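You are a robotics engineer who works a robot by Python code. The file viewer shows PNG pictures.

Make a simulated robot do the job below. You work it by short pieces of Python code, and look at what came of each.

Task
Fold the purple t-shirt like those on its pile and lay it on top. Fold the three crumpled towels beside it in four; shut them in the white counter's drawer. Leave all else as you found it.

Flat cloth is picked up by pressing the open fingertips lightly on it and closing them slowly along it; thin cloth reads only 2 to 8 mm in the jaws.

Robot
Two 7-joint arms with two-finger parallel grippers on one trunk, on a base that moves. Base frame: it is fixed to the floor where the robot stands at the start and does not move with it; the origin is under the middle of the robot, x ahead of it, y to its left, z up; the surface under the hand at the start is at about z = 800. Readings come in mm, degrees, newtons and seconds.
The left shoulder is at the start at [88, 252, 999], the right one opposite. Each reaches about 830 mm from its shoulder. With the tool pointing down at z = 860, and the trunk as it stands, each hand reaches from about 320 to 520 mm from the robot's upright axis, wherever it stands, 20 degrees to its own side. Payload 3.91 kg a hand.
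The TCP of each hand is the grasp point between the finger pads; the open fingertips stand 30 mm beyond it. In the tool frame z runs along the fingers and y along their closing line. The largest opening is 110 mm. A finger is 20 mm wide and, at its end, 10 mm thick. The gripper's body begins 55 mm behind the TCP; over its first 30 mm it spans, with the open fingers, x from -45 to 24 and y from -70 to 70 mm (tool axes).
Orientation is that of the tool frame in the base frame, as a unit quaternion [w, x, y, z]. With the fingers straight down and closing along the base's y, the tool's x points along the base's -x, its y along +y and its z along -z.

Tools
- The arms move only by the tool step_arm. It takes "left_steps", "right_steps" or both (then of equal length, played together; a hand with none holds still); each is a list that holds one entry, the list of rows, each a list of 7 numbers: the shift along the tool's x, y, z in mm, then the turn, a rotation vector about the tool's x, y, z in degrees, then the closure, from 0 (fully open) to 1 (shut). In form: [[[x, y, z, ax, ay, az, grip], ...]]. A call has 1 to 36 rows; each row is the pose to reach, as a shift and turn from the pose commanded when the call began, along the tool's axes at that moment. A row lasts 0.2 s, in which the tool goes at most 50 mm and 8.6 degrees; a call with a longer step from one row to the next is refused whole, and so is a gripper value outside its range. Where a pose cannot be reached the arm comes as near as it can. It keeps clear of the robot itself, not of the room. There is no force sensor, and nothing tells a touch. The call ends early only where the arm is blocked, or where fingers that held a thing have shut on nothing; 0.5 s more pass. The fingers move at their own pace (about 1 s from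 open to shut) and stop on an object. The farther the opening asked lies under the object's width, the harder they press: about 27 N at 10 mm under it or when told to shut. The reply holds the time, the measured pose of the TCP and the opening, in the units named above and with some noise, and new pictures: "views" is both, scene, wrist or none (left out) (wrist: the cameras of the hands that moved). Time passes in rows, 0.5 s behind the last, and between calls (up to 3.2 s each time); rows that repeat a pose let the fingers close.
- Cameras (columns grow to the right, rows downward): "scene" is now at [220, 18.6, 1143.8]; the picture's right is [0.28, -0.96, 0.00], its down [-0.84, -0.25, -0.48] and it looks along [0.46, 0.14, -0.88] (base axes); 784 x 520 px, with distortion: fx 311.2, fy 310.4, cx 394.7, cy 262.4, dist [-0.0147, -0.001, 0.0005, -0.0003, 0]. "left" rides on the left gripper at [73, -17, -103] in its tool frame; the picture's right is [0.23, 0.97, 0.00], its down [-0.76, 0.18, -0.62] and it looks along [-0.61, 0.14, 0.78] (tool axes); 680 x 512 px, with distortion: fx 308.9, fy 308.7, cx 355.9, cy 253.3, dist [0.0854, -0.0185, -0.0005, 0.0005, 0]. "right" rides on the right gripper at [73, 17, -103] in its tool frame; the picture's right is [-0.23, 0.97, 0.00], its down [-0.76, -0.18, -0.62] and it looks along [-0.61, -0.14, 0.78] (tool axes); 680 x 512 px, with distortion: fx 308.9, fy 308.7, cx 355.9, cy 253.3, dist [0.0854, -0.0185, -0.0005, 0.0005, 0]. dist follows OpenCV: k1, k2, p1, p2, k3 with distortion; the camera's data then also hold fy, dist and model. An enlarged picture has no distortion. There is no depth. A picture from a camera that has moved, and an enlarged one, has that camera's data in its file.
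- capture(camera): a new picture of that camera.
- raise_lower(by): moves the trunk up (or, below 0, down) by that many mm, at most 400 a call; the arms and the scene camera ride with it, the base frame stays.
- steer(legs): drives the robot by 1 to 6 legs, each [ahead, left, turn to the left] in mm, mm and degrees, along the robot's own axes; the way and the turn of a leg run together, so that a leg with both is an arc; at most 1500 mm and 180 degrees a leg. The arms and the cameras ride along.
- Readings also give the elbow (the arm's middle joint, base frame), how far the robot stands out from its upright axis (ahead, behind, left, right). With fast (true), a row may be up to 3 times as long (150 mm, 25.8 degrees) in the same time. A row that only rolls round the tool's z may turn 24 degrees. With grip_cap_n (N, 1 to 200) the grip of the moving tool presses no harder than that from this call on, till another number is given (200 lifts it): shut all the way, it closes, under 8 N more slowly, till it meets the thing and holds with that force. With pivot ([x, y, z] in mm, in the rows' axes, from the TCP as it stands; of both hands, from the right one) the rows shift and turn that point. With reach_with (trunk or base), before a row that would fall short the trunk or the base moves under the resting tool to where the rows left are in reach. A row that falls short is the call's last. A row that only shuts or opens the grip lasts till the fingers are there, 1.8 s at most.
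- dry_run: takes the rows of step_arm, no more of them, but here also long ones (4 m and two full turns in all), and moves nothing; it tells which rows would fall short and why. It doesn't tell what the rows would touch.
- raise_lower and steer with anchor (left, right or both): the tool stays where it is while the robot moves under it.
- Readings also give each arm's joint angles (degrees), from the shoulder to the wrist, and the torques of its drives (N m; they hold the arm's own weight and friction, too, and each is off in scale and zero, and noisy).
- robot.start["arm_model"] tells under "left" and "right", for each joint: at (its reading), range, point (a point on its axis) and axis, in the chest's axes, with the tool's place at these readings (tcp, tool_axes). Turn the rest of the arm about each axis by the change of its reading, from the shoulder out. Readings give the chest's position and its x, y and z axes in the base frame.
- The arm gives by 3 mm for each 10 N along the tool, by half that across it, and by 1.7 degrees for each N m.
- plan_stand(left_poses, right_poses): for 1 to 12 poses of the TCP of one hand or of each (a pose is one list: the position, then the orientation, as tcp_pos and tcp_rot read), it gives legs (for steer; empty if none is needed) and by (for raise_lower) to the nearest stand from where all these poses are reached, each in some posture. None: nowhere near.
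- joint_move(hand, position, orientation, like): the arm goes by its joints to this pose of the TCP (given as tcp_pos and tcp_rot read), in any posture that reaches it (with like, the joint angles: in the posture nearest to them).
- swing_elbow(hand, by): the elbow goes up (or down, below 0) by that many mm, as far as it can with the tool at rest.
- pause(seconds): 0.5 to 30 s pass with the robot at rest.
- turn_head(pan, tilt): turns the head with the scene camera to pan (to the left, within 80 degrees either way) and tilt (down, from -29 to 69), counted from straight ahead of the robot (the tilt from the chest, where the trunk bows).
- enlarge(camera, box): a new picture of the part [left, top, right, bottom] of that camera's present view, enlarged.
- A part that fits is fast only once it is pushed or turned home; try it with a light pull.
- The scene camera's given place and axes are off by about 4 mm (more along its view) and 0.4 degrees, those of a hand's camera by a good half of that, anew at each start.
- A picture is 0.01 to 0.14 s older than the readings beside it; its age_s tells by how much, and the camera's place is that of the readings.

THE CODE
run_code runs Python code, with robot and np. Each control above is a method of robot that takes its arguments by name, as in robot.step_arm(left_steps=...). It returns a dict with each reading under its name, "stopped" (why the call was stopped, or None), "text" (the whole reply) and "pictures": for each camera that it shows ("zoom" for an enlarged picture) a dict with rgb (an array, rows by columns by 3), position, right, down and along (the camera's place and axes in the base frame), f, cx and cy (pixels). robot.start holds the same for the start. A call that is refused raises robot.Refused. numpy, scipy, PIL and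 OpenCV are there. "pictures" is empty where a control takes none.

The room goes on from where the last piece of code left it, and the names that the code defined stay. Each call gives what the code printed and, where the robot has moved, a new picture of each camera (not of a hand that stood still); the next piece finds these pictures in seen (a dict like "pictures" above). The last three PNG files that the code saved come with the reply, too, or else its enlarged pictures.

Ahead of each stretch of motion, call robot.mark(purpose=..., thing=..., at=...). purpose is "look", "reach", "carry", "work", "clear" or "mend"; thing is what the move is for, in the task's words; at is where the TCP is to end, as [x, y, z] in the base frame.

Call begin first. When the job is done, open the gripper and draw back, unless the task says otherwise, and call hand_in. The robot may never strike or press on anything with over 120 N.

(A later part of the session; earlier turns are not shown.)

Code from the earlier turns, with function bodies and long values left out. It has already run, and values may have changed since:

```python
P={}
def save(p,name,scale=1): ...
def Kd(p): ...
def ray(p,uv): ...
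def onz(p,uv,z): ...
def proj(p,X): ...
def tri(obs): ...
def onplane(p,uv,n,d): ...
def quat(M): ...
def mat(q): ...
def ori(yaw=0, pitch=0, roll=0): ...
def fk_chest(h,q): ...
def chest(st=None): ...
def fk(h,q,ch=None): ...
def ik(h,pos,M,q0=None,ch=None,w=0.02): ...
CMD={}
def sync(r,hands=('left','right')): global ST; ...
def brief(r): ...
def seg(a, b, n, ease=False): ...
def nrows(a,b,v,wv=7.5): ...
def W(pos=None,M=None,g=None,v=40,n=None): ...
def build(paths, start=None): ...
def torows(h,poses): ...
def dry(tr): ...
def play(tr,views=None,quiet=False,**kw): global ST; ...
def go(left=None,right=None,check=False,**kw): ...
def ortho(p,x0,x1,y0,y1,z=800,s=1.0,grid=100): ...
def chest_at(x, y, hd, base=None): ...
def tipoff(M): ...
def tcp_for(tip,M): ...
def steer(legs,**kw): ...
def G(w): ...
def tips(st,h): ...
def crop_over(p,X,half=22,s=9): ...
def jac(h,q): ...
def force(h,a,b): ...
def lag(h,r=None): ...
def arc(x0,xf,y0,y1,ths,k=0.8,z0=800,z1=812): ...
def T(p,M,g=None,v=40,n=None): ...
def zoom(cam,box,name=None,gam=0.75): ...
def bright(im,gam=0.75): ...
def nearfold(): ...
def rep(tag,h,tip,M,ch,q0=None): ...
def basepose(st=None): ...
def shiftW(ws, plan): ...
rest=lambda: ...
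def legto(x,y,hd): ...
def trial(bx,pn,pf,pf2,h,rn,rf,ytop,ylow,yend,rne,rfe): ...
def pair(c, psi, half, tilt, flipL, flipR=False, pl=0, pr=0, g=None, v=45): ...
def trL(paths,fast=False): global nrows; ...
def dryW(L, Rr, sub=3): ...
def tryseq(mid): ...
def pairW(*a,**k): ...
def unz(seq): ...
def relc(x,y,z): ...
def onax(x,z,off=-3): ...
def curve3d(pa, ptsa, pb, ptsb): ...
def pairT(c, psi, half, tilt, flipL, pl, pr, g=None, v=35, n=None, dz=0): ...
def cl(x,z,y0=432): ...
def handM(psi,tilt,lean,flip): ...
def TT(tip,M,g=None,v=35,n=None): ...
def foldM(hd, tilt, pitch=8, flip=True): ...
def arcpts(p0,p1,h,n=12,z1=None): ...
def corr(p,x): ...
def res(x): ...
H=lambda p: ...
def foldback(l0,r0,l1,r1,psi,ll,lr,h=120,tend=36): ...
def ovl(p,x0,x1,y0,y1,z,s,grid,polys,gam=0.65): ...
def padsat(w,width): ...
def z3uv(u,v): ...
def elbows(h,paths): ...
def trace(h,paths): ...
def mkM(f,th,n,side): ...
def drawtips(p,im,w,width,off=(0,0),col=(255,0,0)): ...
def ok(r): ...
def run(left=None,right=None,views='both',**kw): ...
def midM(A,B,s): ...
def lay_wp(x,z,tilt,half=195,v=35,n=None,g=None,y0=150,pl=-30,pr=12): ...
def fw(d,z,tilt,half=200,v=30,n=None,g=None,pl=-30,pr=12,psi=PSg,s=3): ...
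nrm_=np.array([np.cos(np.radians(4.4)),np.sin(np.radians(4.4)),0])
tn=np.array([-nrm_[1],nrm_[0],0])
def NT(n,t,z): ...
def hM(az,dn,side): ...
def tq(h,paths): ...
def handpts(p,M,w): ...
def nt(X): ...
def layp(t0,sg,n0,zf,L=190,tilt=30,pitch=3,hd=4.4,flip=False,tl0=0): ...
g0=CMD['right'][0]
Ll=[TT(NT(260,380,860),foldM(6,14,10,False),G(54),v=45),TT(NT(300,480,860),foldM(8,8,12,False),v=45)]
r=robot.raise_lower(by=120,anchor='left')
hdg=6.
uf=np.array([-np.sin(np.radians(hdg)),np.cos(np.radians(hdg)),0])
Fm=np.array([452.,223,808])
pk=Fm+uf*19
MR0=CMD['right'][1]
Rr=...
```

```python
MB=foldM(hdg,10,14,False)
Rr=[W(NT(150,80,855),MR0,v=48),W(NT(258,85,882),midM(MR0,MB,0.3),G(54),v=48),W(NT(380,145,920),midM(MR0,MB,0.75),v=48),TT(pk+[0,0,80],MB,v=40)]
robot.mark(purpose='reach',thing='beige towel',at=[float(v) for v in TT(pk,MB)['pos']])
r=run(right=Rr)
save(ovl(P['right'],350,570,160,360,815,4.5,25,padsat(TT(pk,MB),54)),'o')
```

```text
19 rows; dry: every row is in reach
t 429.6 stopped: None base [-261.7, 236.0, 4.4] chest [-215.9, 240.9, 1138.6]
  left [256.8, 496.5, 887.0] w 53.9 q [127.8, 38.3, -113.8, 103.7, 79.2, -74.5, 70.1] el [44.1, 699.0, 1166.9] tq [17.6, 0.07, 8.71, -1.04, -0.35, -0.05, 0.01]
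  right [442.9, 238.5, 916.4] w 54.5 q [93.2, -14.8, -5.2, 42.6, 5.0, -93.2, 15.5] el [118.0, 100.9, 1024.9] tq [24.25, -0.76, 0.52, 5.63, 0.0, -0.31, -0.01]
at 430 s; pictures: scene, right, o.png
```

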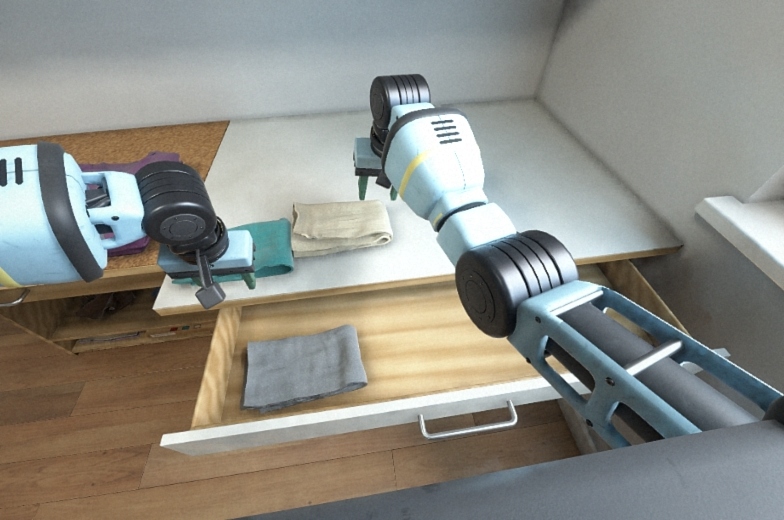

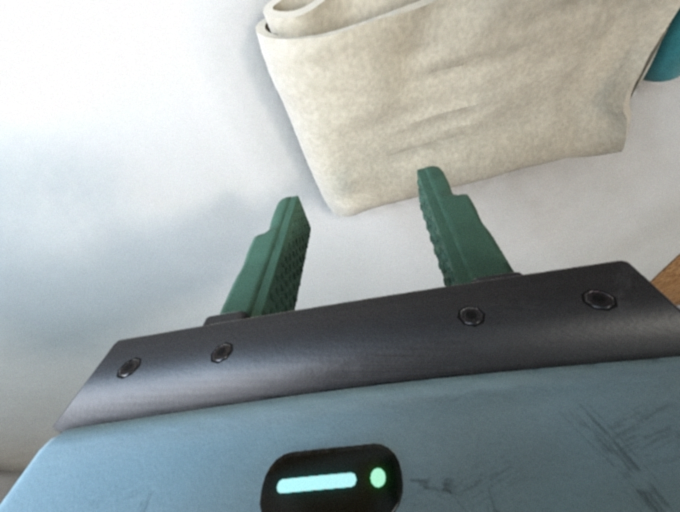

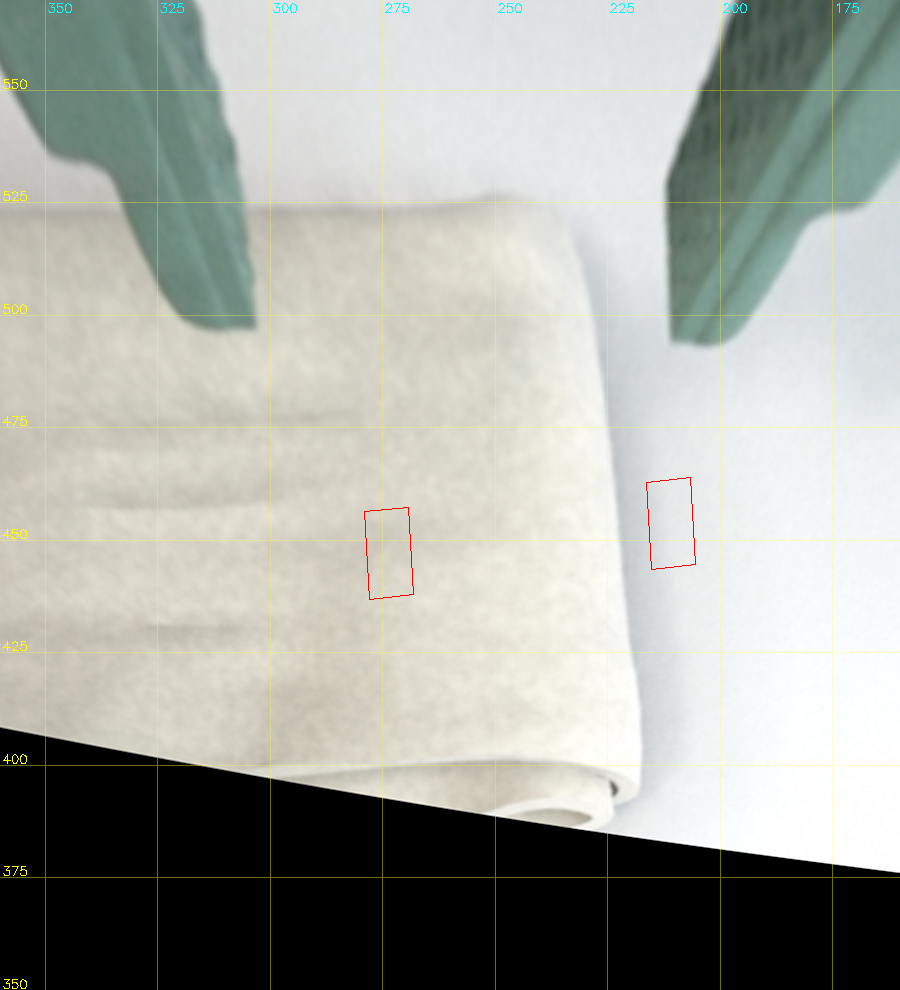

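```python
pk=np.array([451.,243,810])
print(np.array(padsat(TT(pk,MB),54))[:,:,2].round(1))
Rr=[TT(pk+[0,-2,35],MB,G(54),v=30),TT(pk,MB,v=14),TT(pk+uf*13+[0,0,2],MB,1,n=6),W(n=2)]
r=run(right=Rr);print(lag('right'))
zr=zoom('right',[150,0,560,300],'zr',0.9)
za=zoom('scene',[250,170,430,290],'za',0.9)
```

```text
[[801.  799.3 804.  805.8]
 [810.4 812.1 816.9 815.2]]
13 rows; dry: every row is in reach
t 432.2 stopped: None base [-261.6, 236.1, 4.4] chest [-216.4, 240.8, 1138.6]
  left [256.5, 496.5, 887.3] w 53.9 q [127.8, 38.3, -113.8, 103.7, 79.2, -74.5, 70.1] el [44.1, 699.0, 1166.9] tq [17.26, -0.47, 8.57, -1.01, -0.32, -0.07, 0.01]
  right [443.9, 252.2, 844.7] w 13.3 q [91.0, -15.7, -5.9, 33.1, 4.1, -81.2, 15.9] el [112.0, 106.1, 1014.1] tq [19.22, -2.76, 0.07, 3.48, 0.23, -0.58, -0.02]
(array([0.5, 1.7, 5.9]), array([ 0. , -0.4, -0. ]))
at 432 s; pictures: scene, right, zr.png, za.png
```

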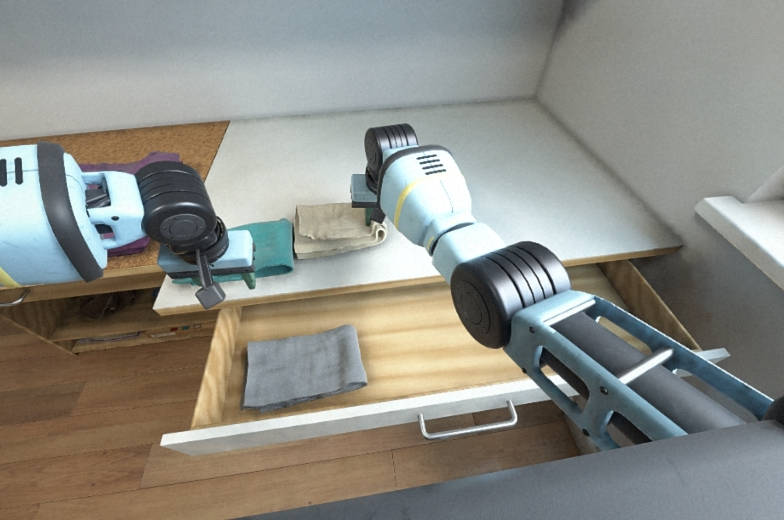

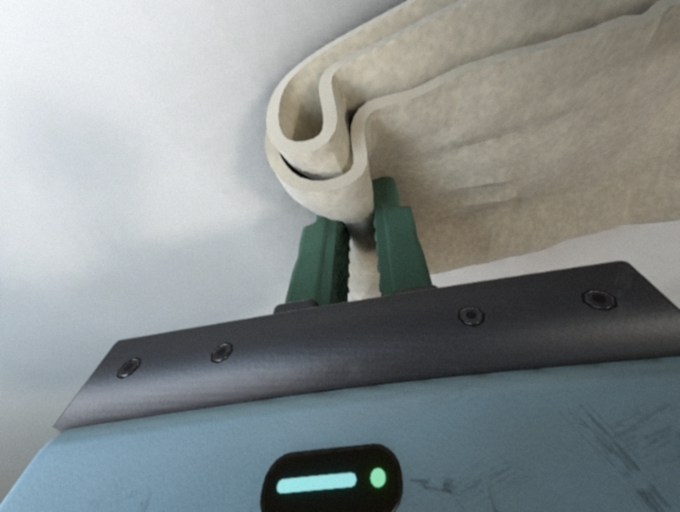

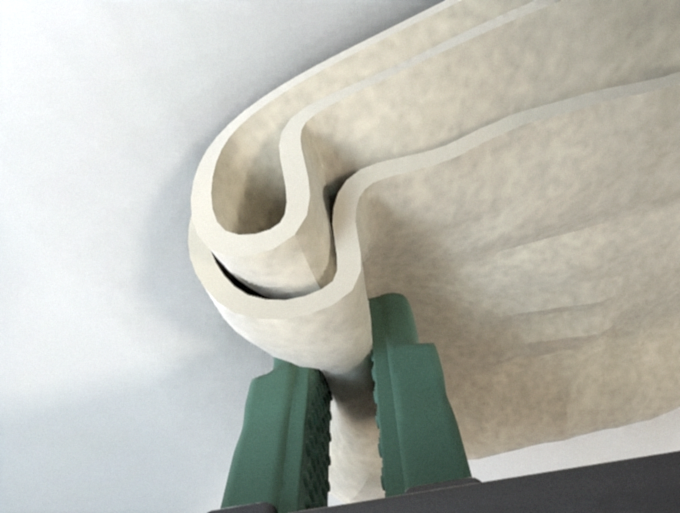

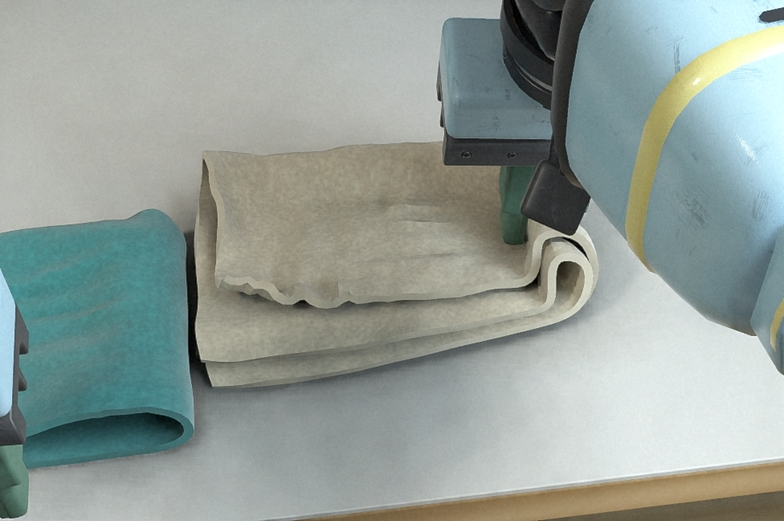

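```python
hdT=11.;uT=np.array([-np.sin(np.radians(hdT)),np.cos(np.radians(hdT)),0])
FT=np.array([398.,430,809]);pkT=FT+uT*19;MT=foldM(hdT,10,8,False)
lift=[TT(pk+uf*25+[-3,0,65],foldM(6,10,15,False),v=30),TT(pk+uf*45+[-25,0,170],foldM(6,10,16,False),v=36),TT(NT(390,200,1040),foldM(5,6,14,False),v=40),TT(NT(250,60,1020),foldM(4.4,2,6,False),v=42),TT(NT(214,12,950),foldM(4.4,0,3,False),v=35)]
lay=layp(5,-1,214,683,L=188)
Ll=[W(),W(),W(),TT(pkT+[-45,15,75],MT,G(54),v=40),TT(pkT+[0,0,80],MT,v=40)]
fin=[TT(NT(214,-187,709),foldM(4.4,37,1,False),v=10)]
print(tq('right',lift+lay+fin)[::2]);go(right=lift+lay+fin,check=True);go(left=Ll,right=lift,check=True)
```

```text
[[ 442  254  860  111  107 1014  398  218 1041    0   91  -16   -6   36    4  -84   16]
 [ 439  262  902  112  113 1022  393  226 1082    0   92  -17   -6   41    4  -90   18]
 [ 426  272  954  112  121 1031  379  235 1134    0   94  -18   -6   47    3  -97   20]
 [ 414  282 1007  114  130 1050  365  245 1186    0   97  -20   -6   51    3 -103   22]
 [ 383  245 1047  139   57 1054  337  217 1229    0  100   -5  -30   65   32 -113   37]
 [ 342  196 1063  150  -35 1083  303  176 1248    0  106   13  -49   80   61 -113   52]
 [ 292  137 1056  135 -113 1090  263  123 1243    0  107   27  -55   95   75 -113   61]
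 [ 242   78 1048  106 -179 1096  223   70 1237    0  107   39  -57  108   85 -113   65]
 [ 221   45 1001   79 -213 1074  208   42 1191    0  101   46  -58  115   84 -110   63]
 [ 212   21  939   51 -238 1051  202   21 1129    0   94   52  -61  118   79 -104   60]
 [ 212   13  899   39 -244 1037  202   13 1089    0   89   53  -63  117   74  -99   58]
 [ 215  -26  884    4 -274 1043  207  -43 1073    0   85   61  -61  116   77  -91   50]
 [ 218  -59  856  -26 -294 1046  211  -96 1042    0   80   67  -59  112   82  -81   41]
 [ 220  -93  825  -48 -305 1048  215 -149 1007    0   74   71  -59  105   88  -72   30]
 [ 223 -127  792  -60 -309 1044  219 -202  966    0   69   72  -58   96   96  -66   16]
 [ 225 -156  765  -63 -307 1035  222 -244  933    0   66   71  -57   87  104  -65    4]
 [ 227 -176  745  -58 -301 1021  227 -278  906    0   63   68  -56   78  111  -67   -7]
 [ 229 -187  731  -49 -291 1006  234 -301  883    0   63   65  -55   68  115  -72  -14]]
35 rows; dry: every row is in reach
18 rows; dry: every row is in reach
at 432 s; pictures: scene
```

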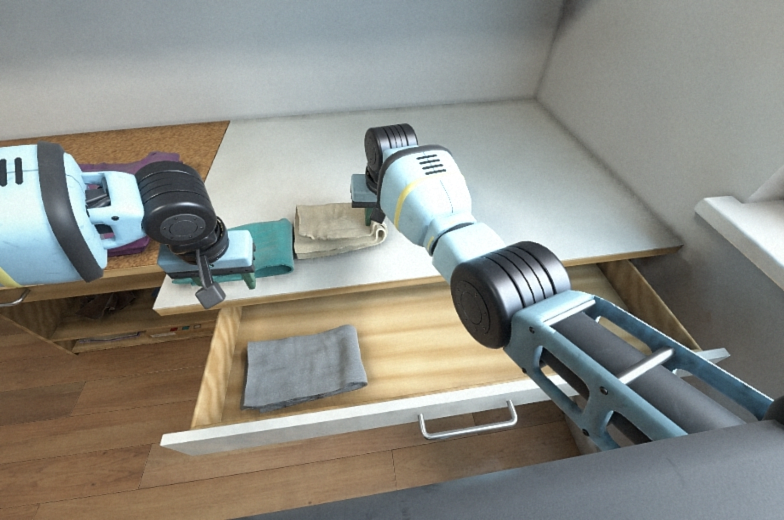

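```python
lift[3]=TT(NT(250,70,1035),foldM(4.4,2,8,False),v=42);lift[4]=TT(NT(210,15,995),foldM(4.4,0,5,False),v=30)
robot.mark(purpose='carry',thing='beige towel',at=[float(v) for v in fin[0]['pos']])
r=run(left=Ll,right=lift)
save(ovl(P['left'],290,510,370,570,815,4.5,25,padsat(TT(pkT,MT),54)),'o')
za=zoom('scene',[400,120,720,400],'za',0.9)
```

```text
18 rows; dry: every row is in reach
t 436.4 stopped: None base [-261.6, 236.1, 4.4] chest [-215.8, 241.4, 1138.9]
  left [391.1, 443.8, 917.6] w 53.9 q [123.1, 12.4, -108.5, 55.1, 91.8, -81.2, 48.7] el [109.2, 562.1, 1153.1] tq [22.23, 0.69, 6.79, -1.73, -0.36, 0.1, 0.06]
  right [206.2, 32.4, 1024.3] w 11.8 q [115.1, 52.7, -71.7, 118.4, 92.0, -102.9, 64.9] el [63.0, -239.0, 1130.1] tq [17.11, 1.51, 8.61, -2.28, -0.25, -0.63, -0.04]
at 437 s; pictures: scene, right, left, o.png, za.png
```

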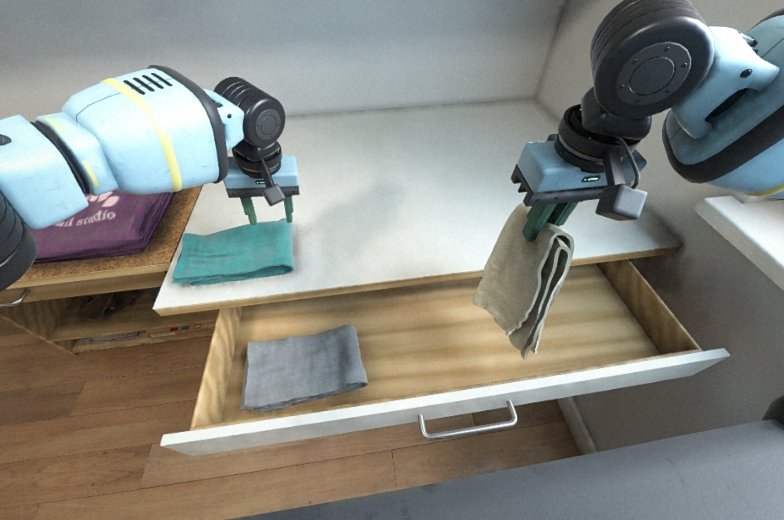

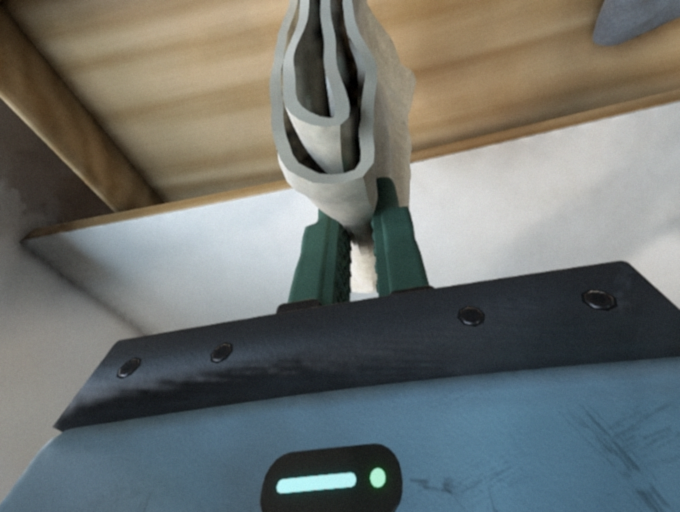

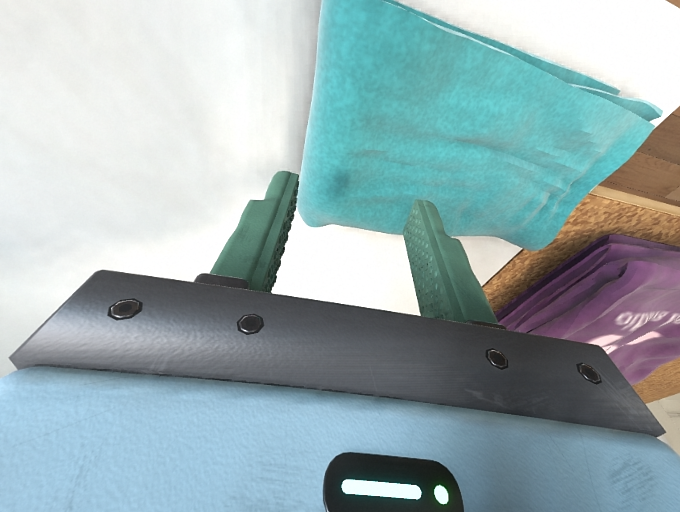

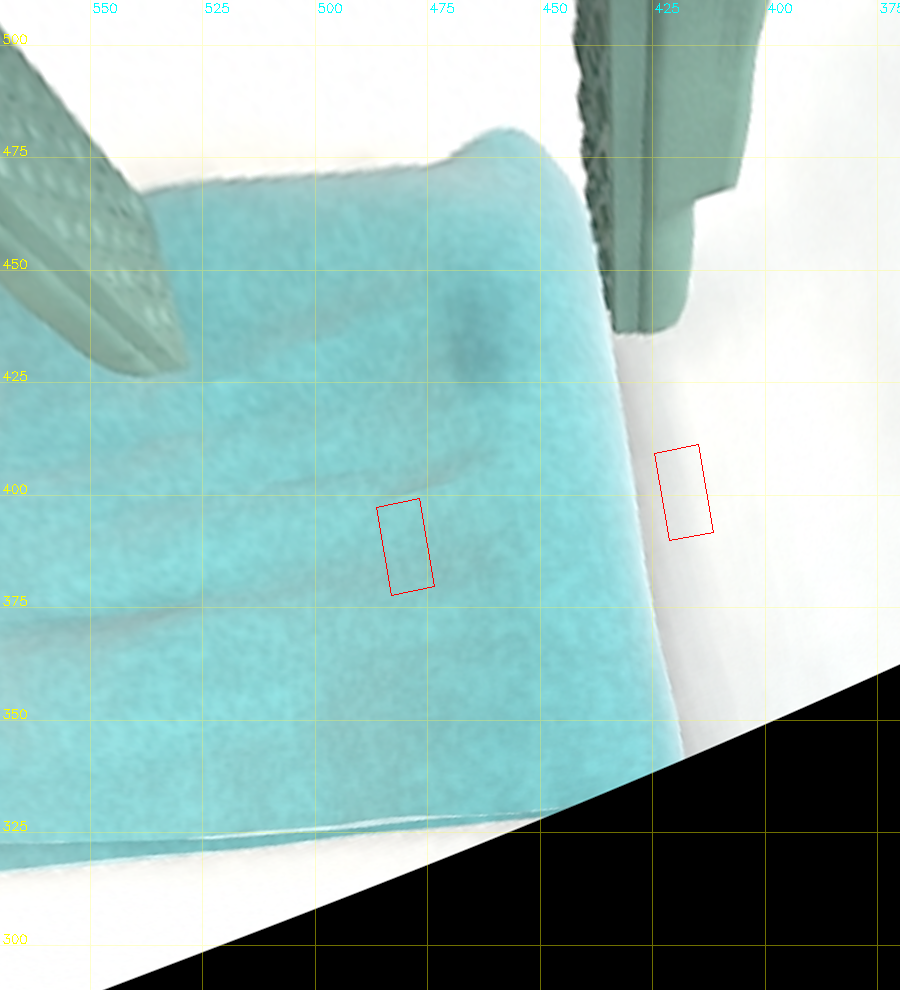

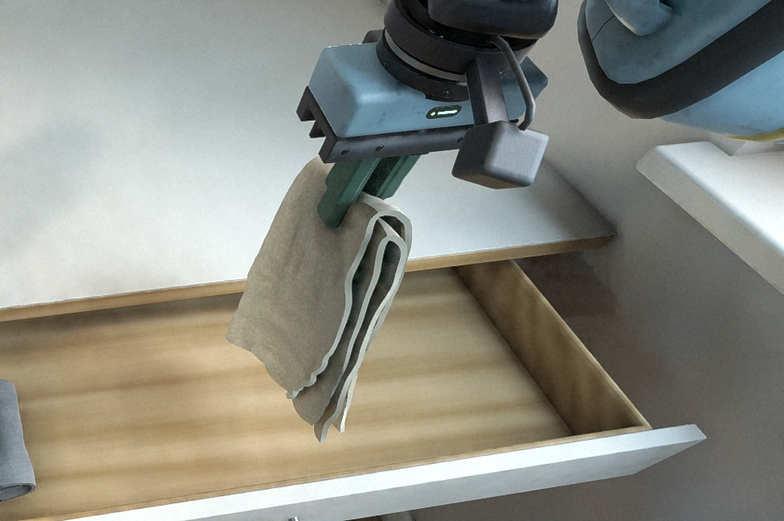

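```python
A=H(za)
for q,ts in [((322,442),(15,5)),((343,432),(0,-10)),((288,397),(25,35)),((227,340),(25,40))]: print(q,[nt(onplane(A,q,tn,t_))[0] for t_ in ts])
print(nt(tri([(A,(227,340)),(P['right'],(416,78))])[0]))
```

```text
(322, 442) [array([117.2,  15. , 813.6]), array([124.4,   5. , 792.6])]
(343, 432) [array([118.3,   0. , 826.8]), array([125.2, -10. , 807.6])]
(288, 397) [array([165.4,  25. , 806.4]), array([155.5,  35. , 828.8])]
(227, 340) [array([292.5,  25. , 706.4]), array([268.9,  40. , 746.9])]
[[213.9  71.6 835.5]]
at 437 s; pictures: none, as the robot has not moved
```

```python
def run2(left,right,views='both'):
    a=build({'left':left})['left'];b=build({'right':right})['right'];n=max(len(a),len(b))
    tr={'left':a+[a[-1]]*(n-len(a)),'right':b+[b[-1]]*(n-len(b))}
    if not ok(dry(tr)): print('NOT RUN');return None
    r=play(tr,views=views)
    for k,v in r['pictures'].items(): P[k]=v
    return r
lay=layp(-8,-1,225,683,L=188,pitch=5)
pkT=np.array([394.,447,810]);MT=foldM(10,10,8,False)
Ll=[TT(pkT+[0,-2,35],MT,G(54),v=30),TT(pkT,MT,v=14),TT(pkT+uT*13+[0,0,2],MT,1,n=6),W(n=2)]
print(tq('right',lay)[:,4].min())
r=run2(Ll,lay);print(lag('left'))
za=zoom('scene',[430,230,740,420],'za',0.9)
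zl=zoom('left',[150,0,560,300],'zl',0.9)
```

```text
-311
16 rows; dry: every row is in reach
t 442.5 stopped: None base [-261.6, 236.1, 4.4] chest [-216.0, 240.9, 1138.6]
  left [389.3, 452.8, 843.6] w 11.6 q [115.7, 12.6, -108.7, 53.1, 87.5, -75.2, 47.7] el [109.0, 562.9, 1108.8] tq [18.71, 0.98, 5.12, -1.94, -0.26, -0.25, -0.05]
  right [238.7, -180.7, 753.8] w 11.8 q [79.2, 71.4, -77.0, 79.1, 116.3, -59.5, -7.0] el [-47.0, -306.1, 1051.9] tq [13.49, 11.34, 7.73, -0.53, 0.31, -0.52, 0.0]
(array([ 0.8, -1.5,  4.3]), array([-0.4, -0.1, -0.1]))
at 443 s; pictures: scene, right, left, za.png, zl.png
```

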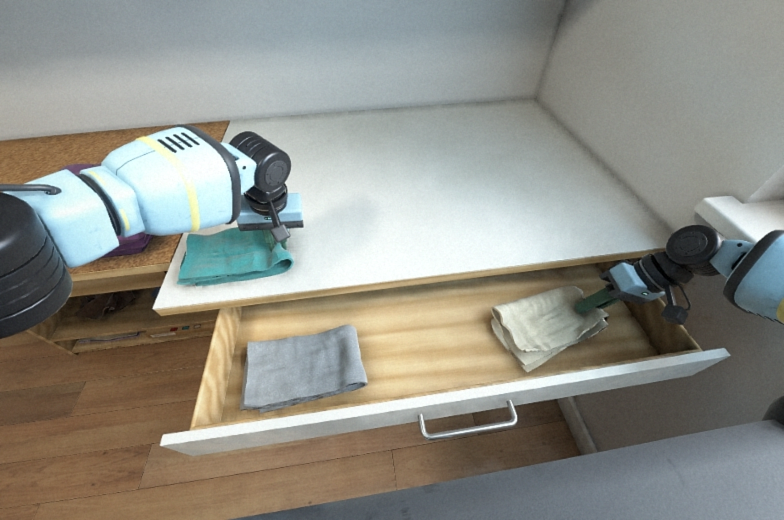

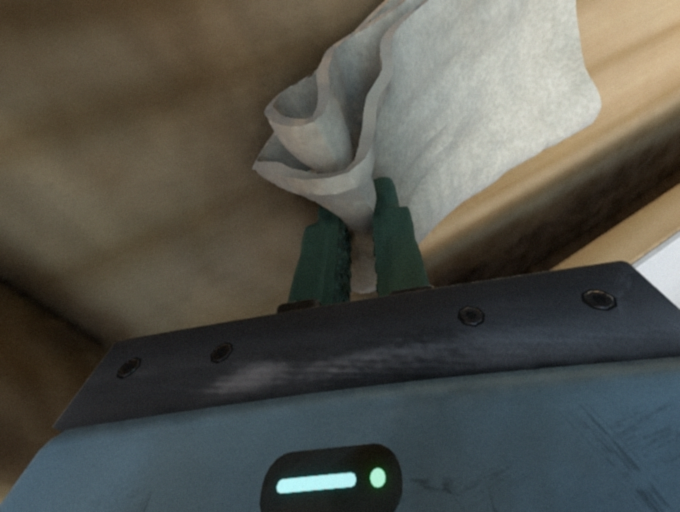

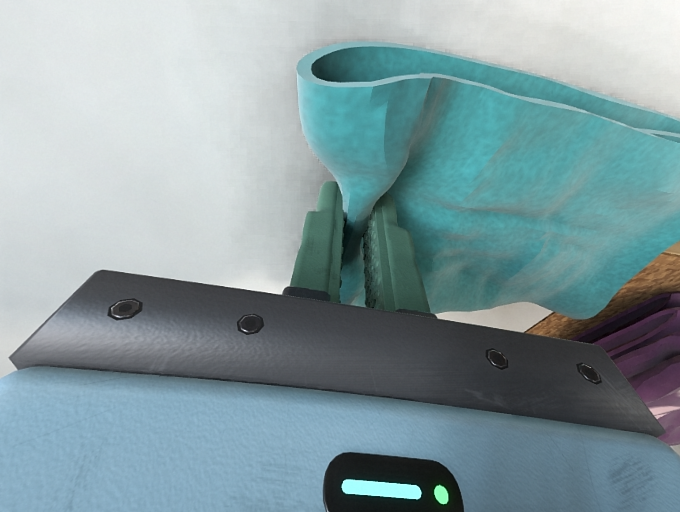

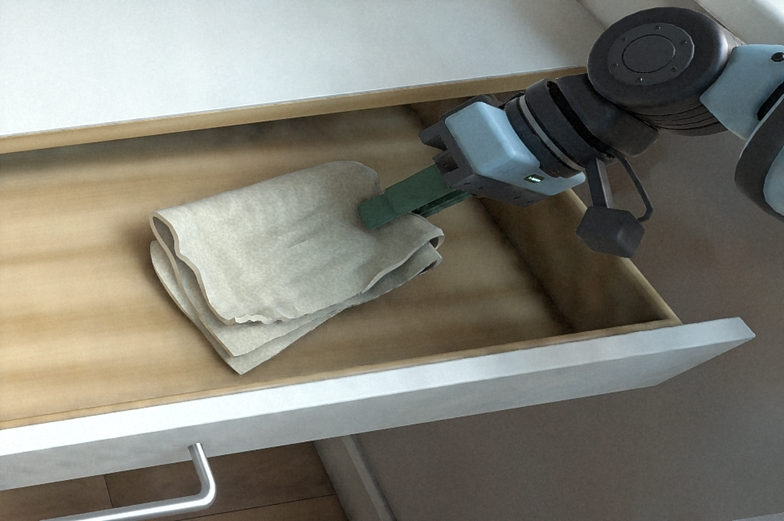

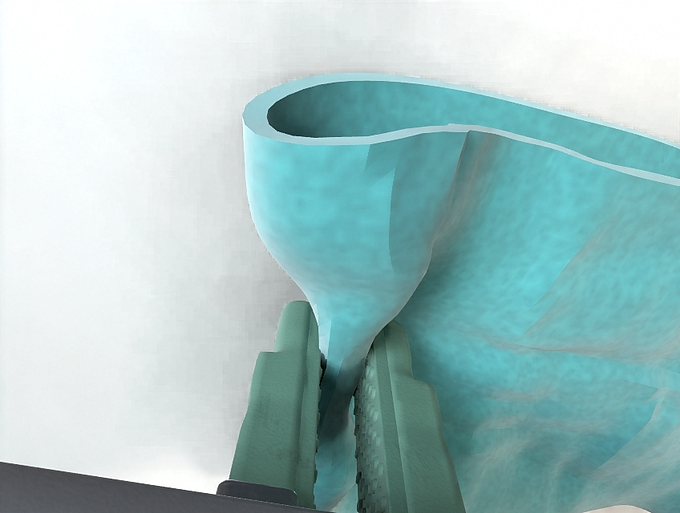

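```python
M1=foldM(4.4,31,3,False);pe=NT(225,-197,712)
Rr=[TT(pe,M1,v=10),TT(pe+[0,0,2],M1,G(30),n=3),TT(NT(224,-220,753),foldM(4.4,24,3,False),v=20),TT(NT(220,-205,830),foldM(4.4,10,6,False),v=40),TT(NT(215,-170,880),foldM(4.4,0,12,False),G(20),v=40)]
t=tq('right',Rr);print('wrist t',(t[:,6:9]@tn).round().min(),'elbow t',(t[:,3:6]@tn).round().min())
Ll=[TT(pkT+uT*28+[-3,0,65],foldM(10,8,9,False),v=30),TT(pkT+uT*70+[-15,0,170],foldM(8,4,10,False),v=36),TT(NT(370,480,1045),foldM(6,0,10,False),v=40),TT(NT(250,360,1045),foldM(4.4,-4,8,False),v=42),TT(NT(216,200,1020),foldM(4.4,-12,5,False),v=42)]
print(tq('left',Ll)[::3])
robot.mark(purpose='carry',thing='teal towel',at=[float(v) for v in NT(214,235,735)])
r=run2(Ll,Rr)
if r:
    za=zoom('scene',[230,150,700,440],'za',0.9)
    save(bright(ortho(H(P['scene']),60,380,-380,580,z=697,s=1.2,grid=50),0.9),'o')
```

```text
wrist t -309.0 elbow t -319.0
[[ 386  460  860  106  576 1121  365  425 1046    0  118   15 -108   57   88  -76   49]
 [ 377  481  929   92  616 1160  351  453 1115    0  124   22 -106   66   90  -79   49]
 [ 361  513 1008   67  656 1197  330  496 1194    0  132   30 -103   73   93  -84   45]
 [ 300  475 1073   41  681 1228  268  475 1260    0  138   35  -98   88  100  -88   53]
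 [ 218  380 1073   48  664 1242  190  391 1260    0  140   32  -96  104  104  -85   73]
 [ 202  261 1054   86  586 1236  181  292 1240    0  137   17  -94  100  104  -78   83]]
17 rows; dry: every row is in reach
t 446.7 stopped: None base [-261.6, 236.1, 4.4] chest [-215.6, 241.6, 1137.3]
  left [197.0, 222.6, 1049.5] w 9.8 q [137.0, 12.1, -94.3, 96.8, 105.1, -75.1, 85.1] el [92.9, 558.0, 1237.1] tq [16.35, 2.17, 9.27, -2.15, -0.1, 0.35, -0.06]
  right [222.8, -151.4, 909.7] w 19.9 q [95.1, 80.4, -71.3, 115.7, 78.2, -78.6, 35.0] el [-74.2, -324.9, 1105.0] tq [10.86, 7.12, 8.37, -0.73, -0.33, -0.41, -0.04]
at 447 s; pictures: scene, right, left, za.png, o.png
```

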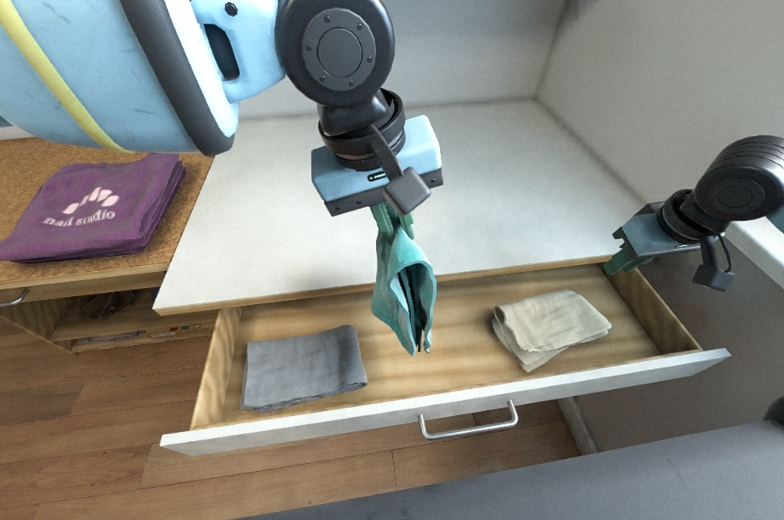

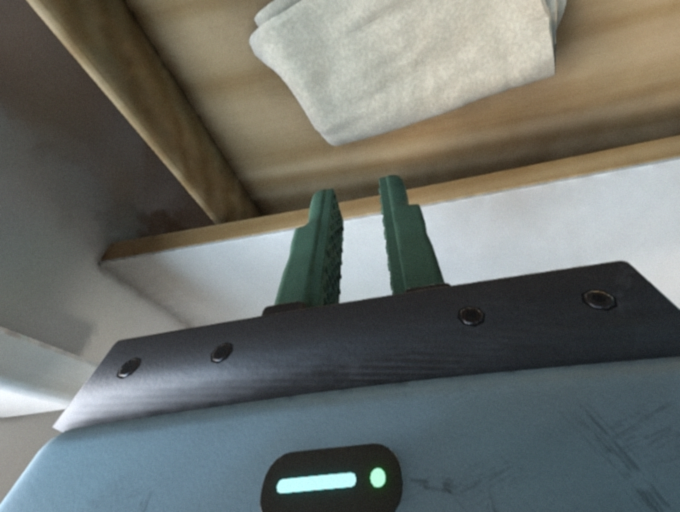

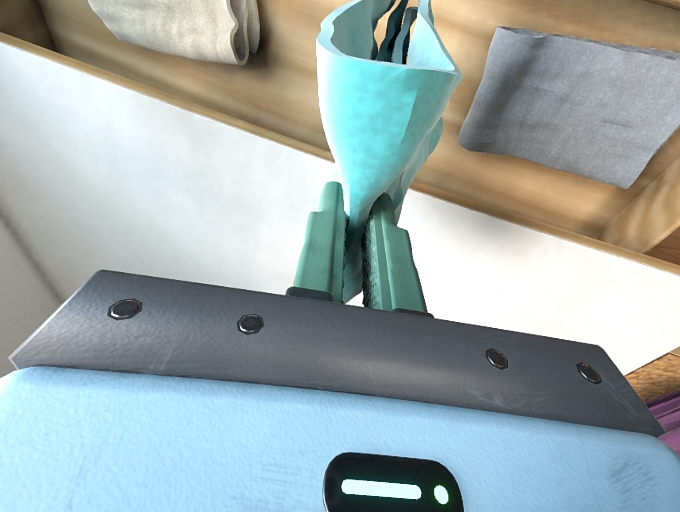

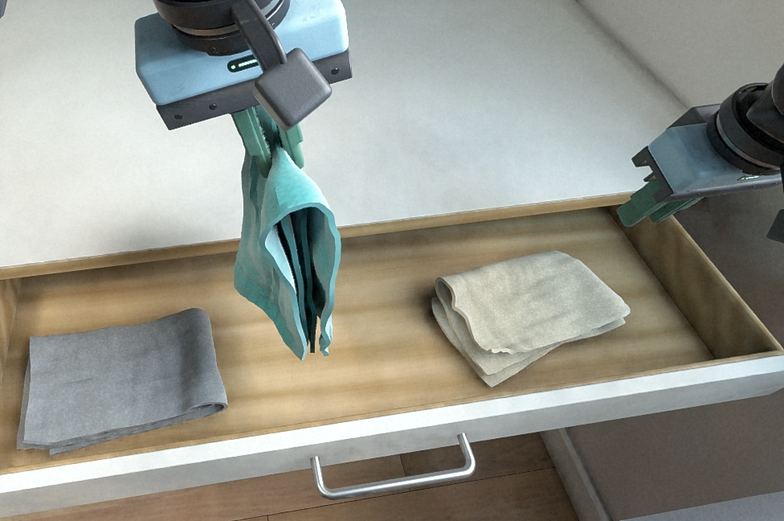

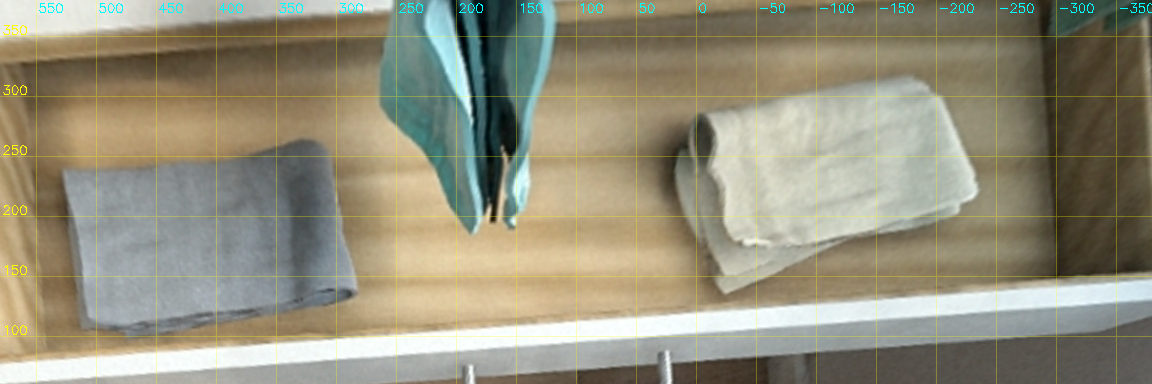

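```python
A=H(za)
for q,ts in [((303,357),(200,190)),((325,355),(180,170)),((235,285),(240,225))]: print(q,[nt(onplane(A,q,tn,t_))[0] for t_ in ts])
pre=[TT(NT(222,80,985),foldM(4.4,-18,5,False),v=40)]
lay=pre+layp(42,1,224,683,L=192,pitch=4,tl0=20)
fin=[TT(NT(224,230,709),foldM(4.4,-36,2,False),v=10)]
print(tq('left',lay+fin)[::2]);go(left=lay+fin,check=True)
```

```text
(303, 357) [array([106.8, 200. , 921.1]), array([143.8, 190. , 832.8])]
(325, 355) [array([114.6, 180. , 900.1]), array([140.9, 170. , 837. ])]
(235, 285) [array([-182.1,  240. , 1510.1]), array([-1395.3,   225. ,  3501.1])]
[[ 201  192 1038   99  533 1229  181  235 1222    0  136    8  -95   93  104  -73   86]
 [ 208  134 1020  106  484 1213  188  187 1202    0  133   -1  -95   85  102  -70   86]
 [ 215   87  976  109  442 1182  195  147 1156    0  128   -8  -97   77   99  -65   85]
 [ 217   72  921  110  428 1148  199  136 1099    0  122  -11 -101   73   96  -60   84]
 [ 215   95  894  114  449 1137  197  158 1072    0  120   -7 -103   78   93  -57   86]
 [ 212  136  866  117  486 1128  194  199 1044    0  119   -1 -106   85   90  -54   87]
 [ 209  175  829  116  522 1111  191  241 1006    0  116    5 -110   90   86  -49   88]
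 [ 207  207  796  110  553 1092  188  280  970    0  113   11 -112   93   81  -44   87]
 [ 205  236  767   99  587 1070  185  323  935    0  109   17 -114   95   78  -37   84]
 [ 203  254  745   88  609 1051  185  354  906    0  106   21 -114   94   80  -31   78]
 [ 203  263  732   78  621 1034  188  374  885    0  102   23 -113   92   86  -28   68]]
21 rows; dry: every row is in reach
at 450 s; pictures: scene
```

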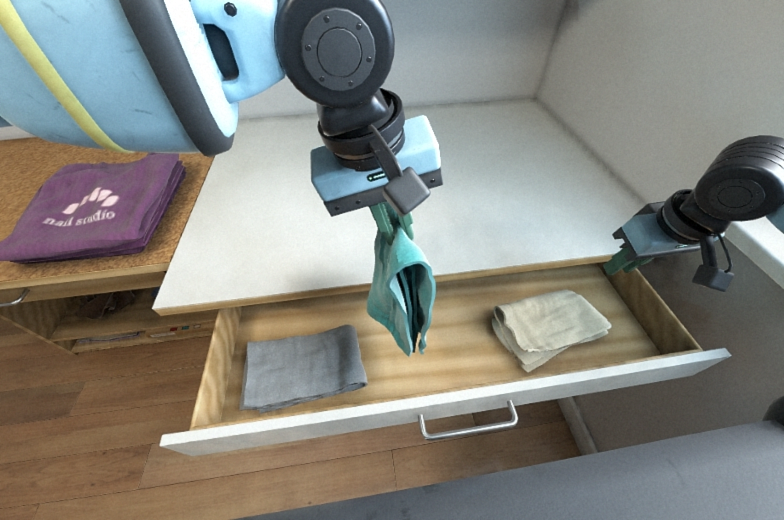

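```python
pre=[TT(NT(218,80,985),foldM(4.4,-18,5,False),v=40)]
lay=pre+layp(40,1,218,683,L=192,pitch=4,tl0=20)
r=run(left=lay)
za=zoom('scene',[300,250,580,440],'za',0.9)
```

```text
18 rows; dry: every row is in reach
t 456.3 stopped: None base [-261.6, 236.1, 4.4] chest [-215.7, 241.0, 1138.3]
  left [198.2, 247.6, 753.8] w 9.6 q [107.8, 19.1, -115.2, 96.1, 76.3, -32.9, 83.4] el [93.0, 599.9, 1062.0] tq [16.29, -0.29, 8.76, 0.64, -0.02, 0.72, -0.05]
  right [222.7, -152.4, 908.9] w 19.9 q [96.5, 80.4, -73.1, 115.7, 78.3, -78.2, 35.1] el [-74.0, -325.0, 1106.9] tq [11.69, 6.14, 8.83, -0.87, -0.3, -0.41, -0.04]
at 456 s; pictures: scene, left, za.png
```

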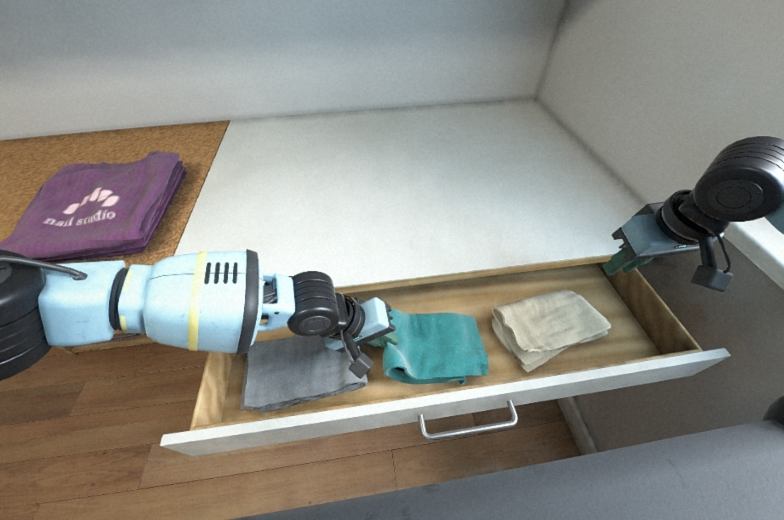

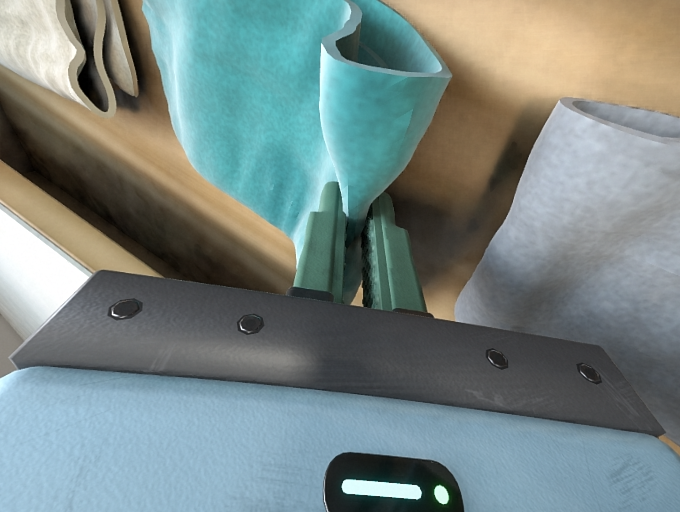

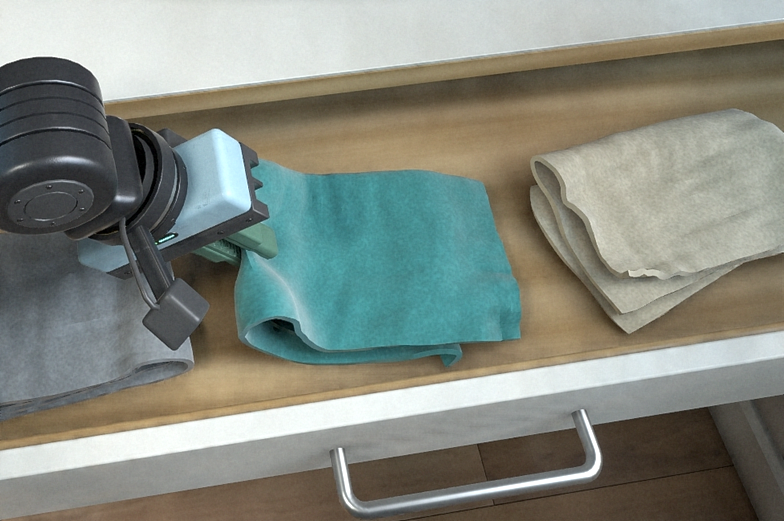

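```python
za=zoom('scene',[400,335,505,400],'za',0.75)
zr=zoom('right',[430,0,680,190],'zr',0.75)
```

```text
at 456 s; pictures: za.png, zr.png
```

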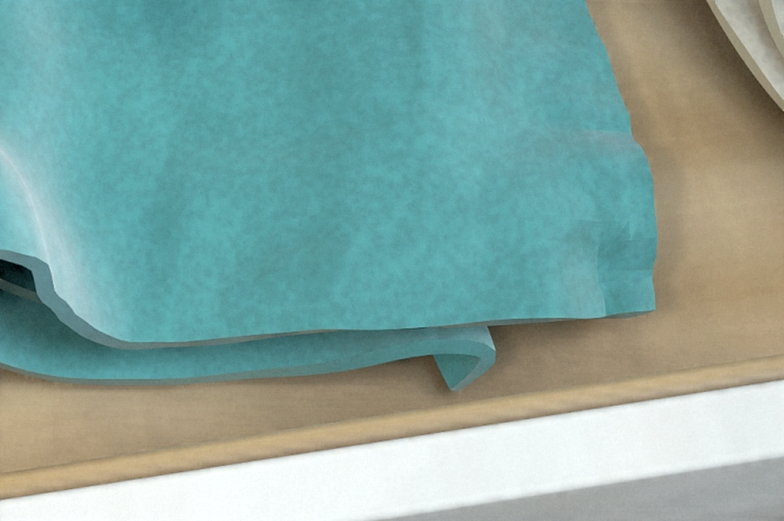

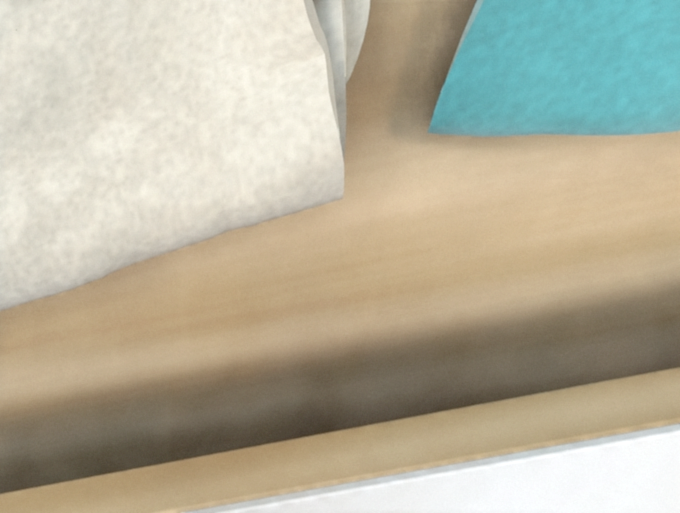

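```python
up=[TT(NT(218,165,785),foldM(4.4,-25,4,False),v=32),TT(NT(218,100,850),foldM(4.4,-20,4,False),v=32),TT(NT(218,42,905),foldM(4.4,-18,4,False),v=30)]
robot.mark(purpose='mend',thing='teal towel',at=[float(v) for v in NT(218,245,735)])
r=run(left=up)
za=zoom('scene',[410,250,560,400],'za',0.75)
```

```text
9 rows; dry: every row is in reach
t 458.7 stopped: None base [-261.6, 236.1, 4.4] chest [-215.6, 241.3, 1138.1]
  left [211.7, 67.5, 933.6] w 9.7 q [123.9, -12.3, -100.6, 72.6, 97.1, -62.1, 85.2] el [106.9, 418.0, 1159.0] tq [16.8, 2.13, 8.69, -1.44, -0.16, 0.41, 0.0]
  right [222.9, -151.9, 908.9] w 19.9 q [96.5, 80.4, -73.1, 115.7, 78.3, -78.2, 35.1] el [-74.0, -325.0, 1106.9] tq [12.27, 7.18, 8.68, -0.76, -0.25, -0.41, -0.02]
at 459 s; pictures: scene, left, za.png
```

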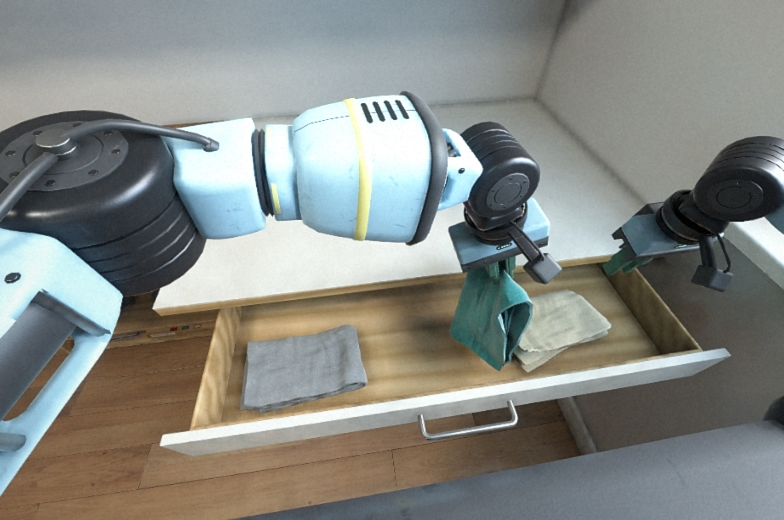

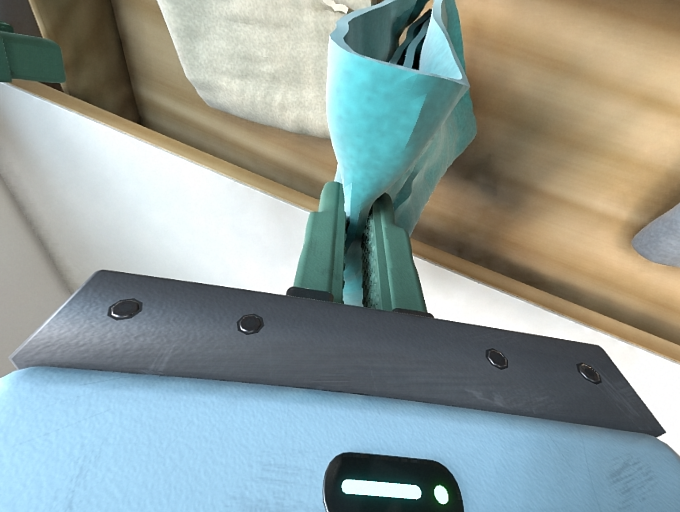

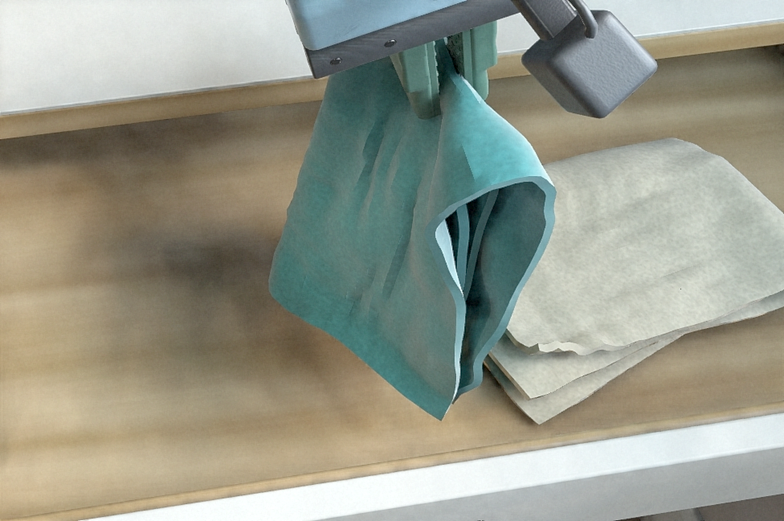

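```python
A=H(za)
for q in [(442,420),(478,392),(270,292)]: print(q,[nt(onz(A,q,z))[0] for z in (685,700,715)])
print(nt(tri([(A,(270,292)),(P['left'],(477,130))])[0]))
```

```text
(442, 420) [array([145.9,  12.7, 685. ]), array([141.1,  18.4, 700. ]), array([136.3,  24.1, 715. ])]
(478, 392) [array([158.3, -13.5, 685. ]), array([153.2,  -7.2, 700. ]), array([148.1,  -0.9, 715. ])]
(270, 292) [array([237.5,  88.4, 685. ]), array([230.4,  92.2, 700. ]), array([223.3,  96. , 715. ])]
[[222.8  96.1 715.4]]
at 459 s; pictures: none, as the robot has not moved
```

```python
K=[(68,884,18,28),(112,866,19,26),(152,822,22,32),(192,772,26,32),(226,730,30,26)]
lay=[TT(NT(218,t_,z),foldM(4.4,-tl,4,False),v=v) for t_,z,tl,v in K]
r=run(left=lay)
za=zoom('scene',[340,290,520,410],'za',0.75)
```

```text
12 rows; dry: every row is in reach
t 463.5 stopped: None base [-261.6, 236.1, 4.4] chest [-215.7, 241.0, 1138.2]
  left [197.6, 255.5, 755.6] w 9.6 q [107.5, 20.7, -114.5, 97.1, 76.2, -33.6, 82.8] el [89.0, 609.1, 1061.0] tq [17.0, 0.25, 8.78, 0.35, -0.01, 0.6, -0.01]
  right [222.8, -152.3, 908.9] w 19.9 q [96.5, 80.4, -73.1, 115.7, 78.3, -78.2, 35.1] el [-74.0, -325.0, 1106.9] tq [12.07, 6.34, 8.65, -0.74, -0.32, -0.39, 0.07]
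at 463 s; pictures: scene, left, za.png
```

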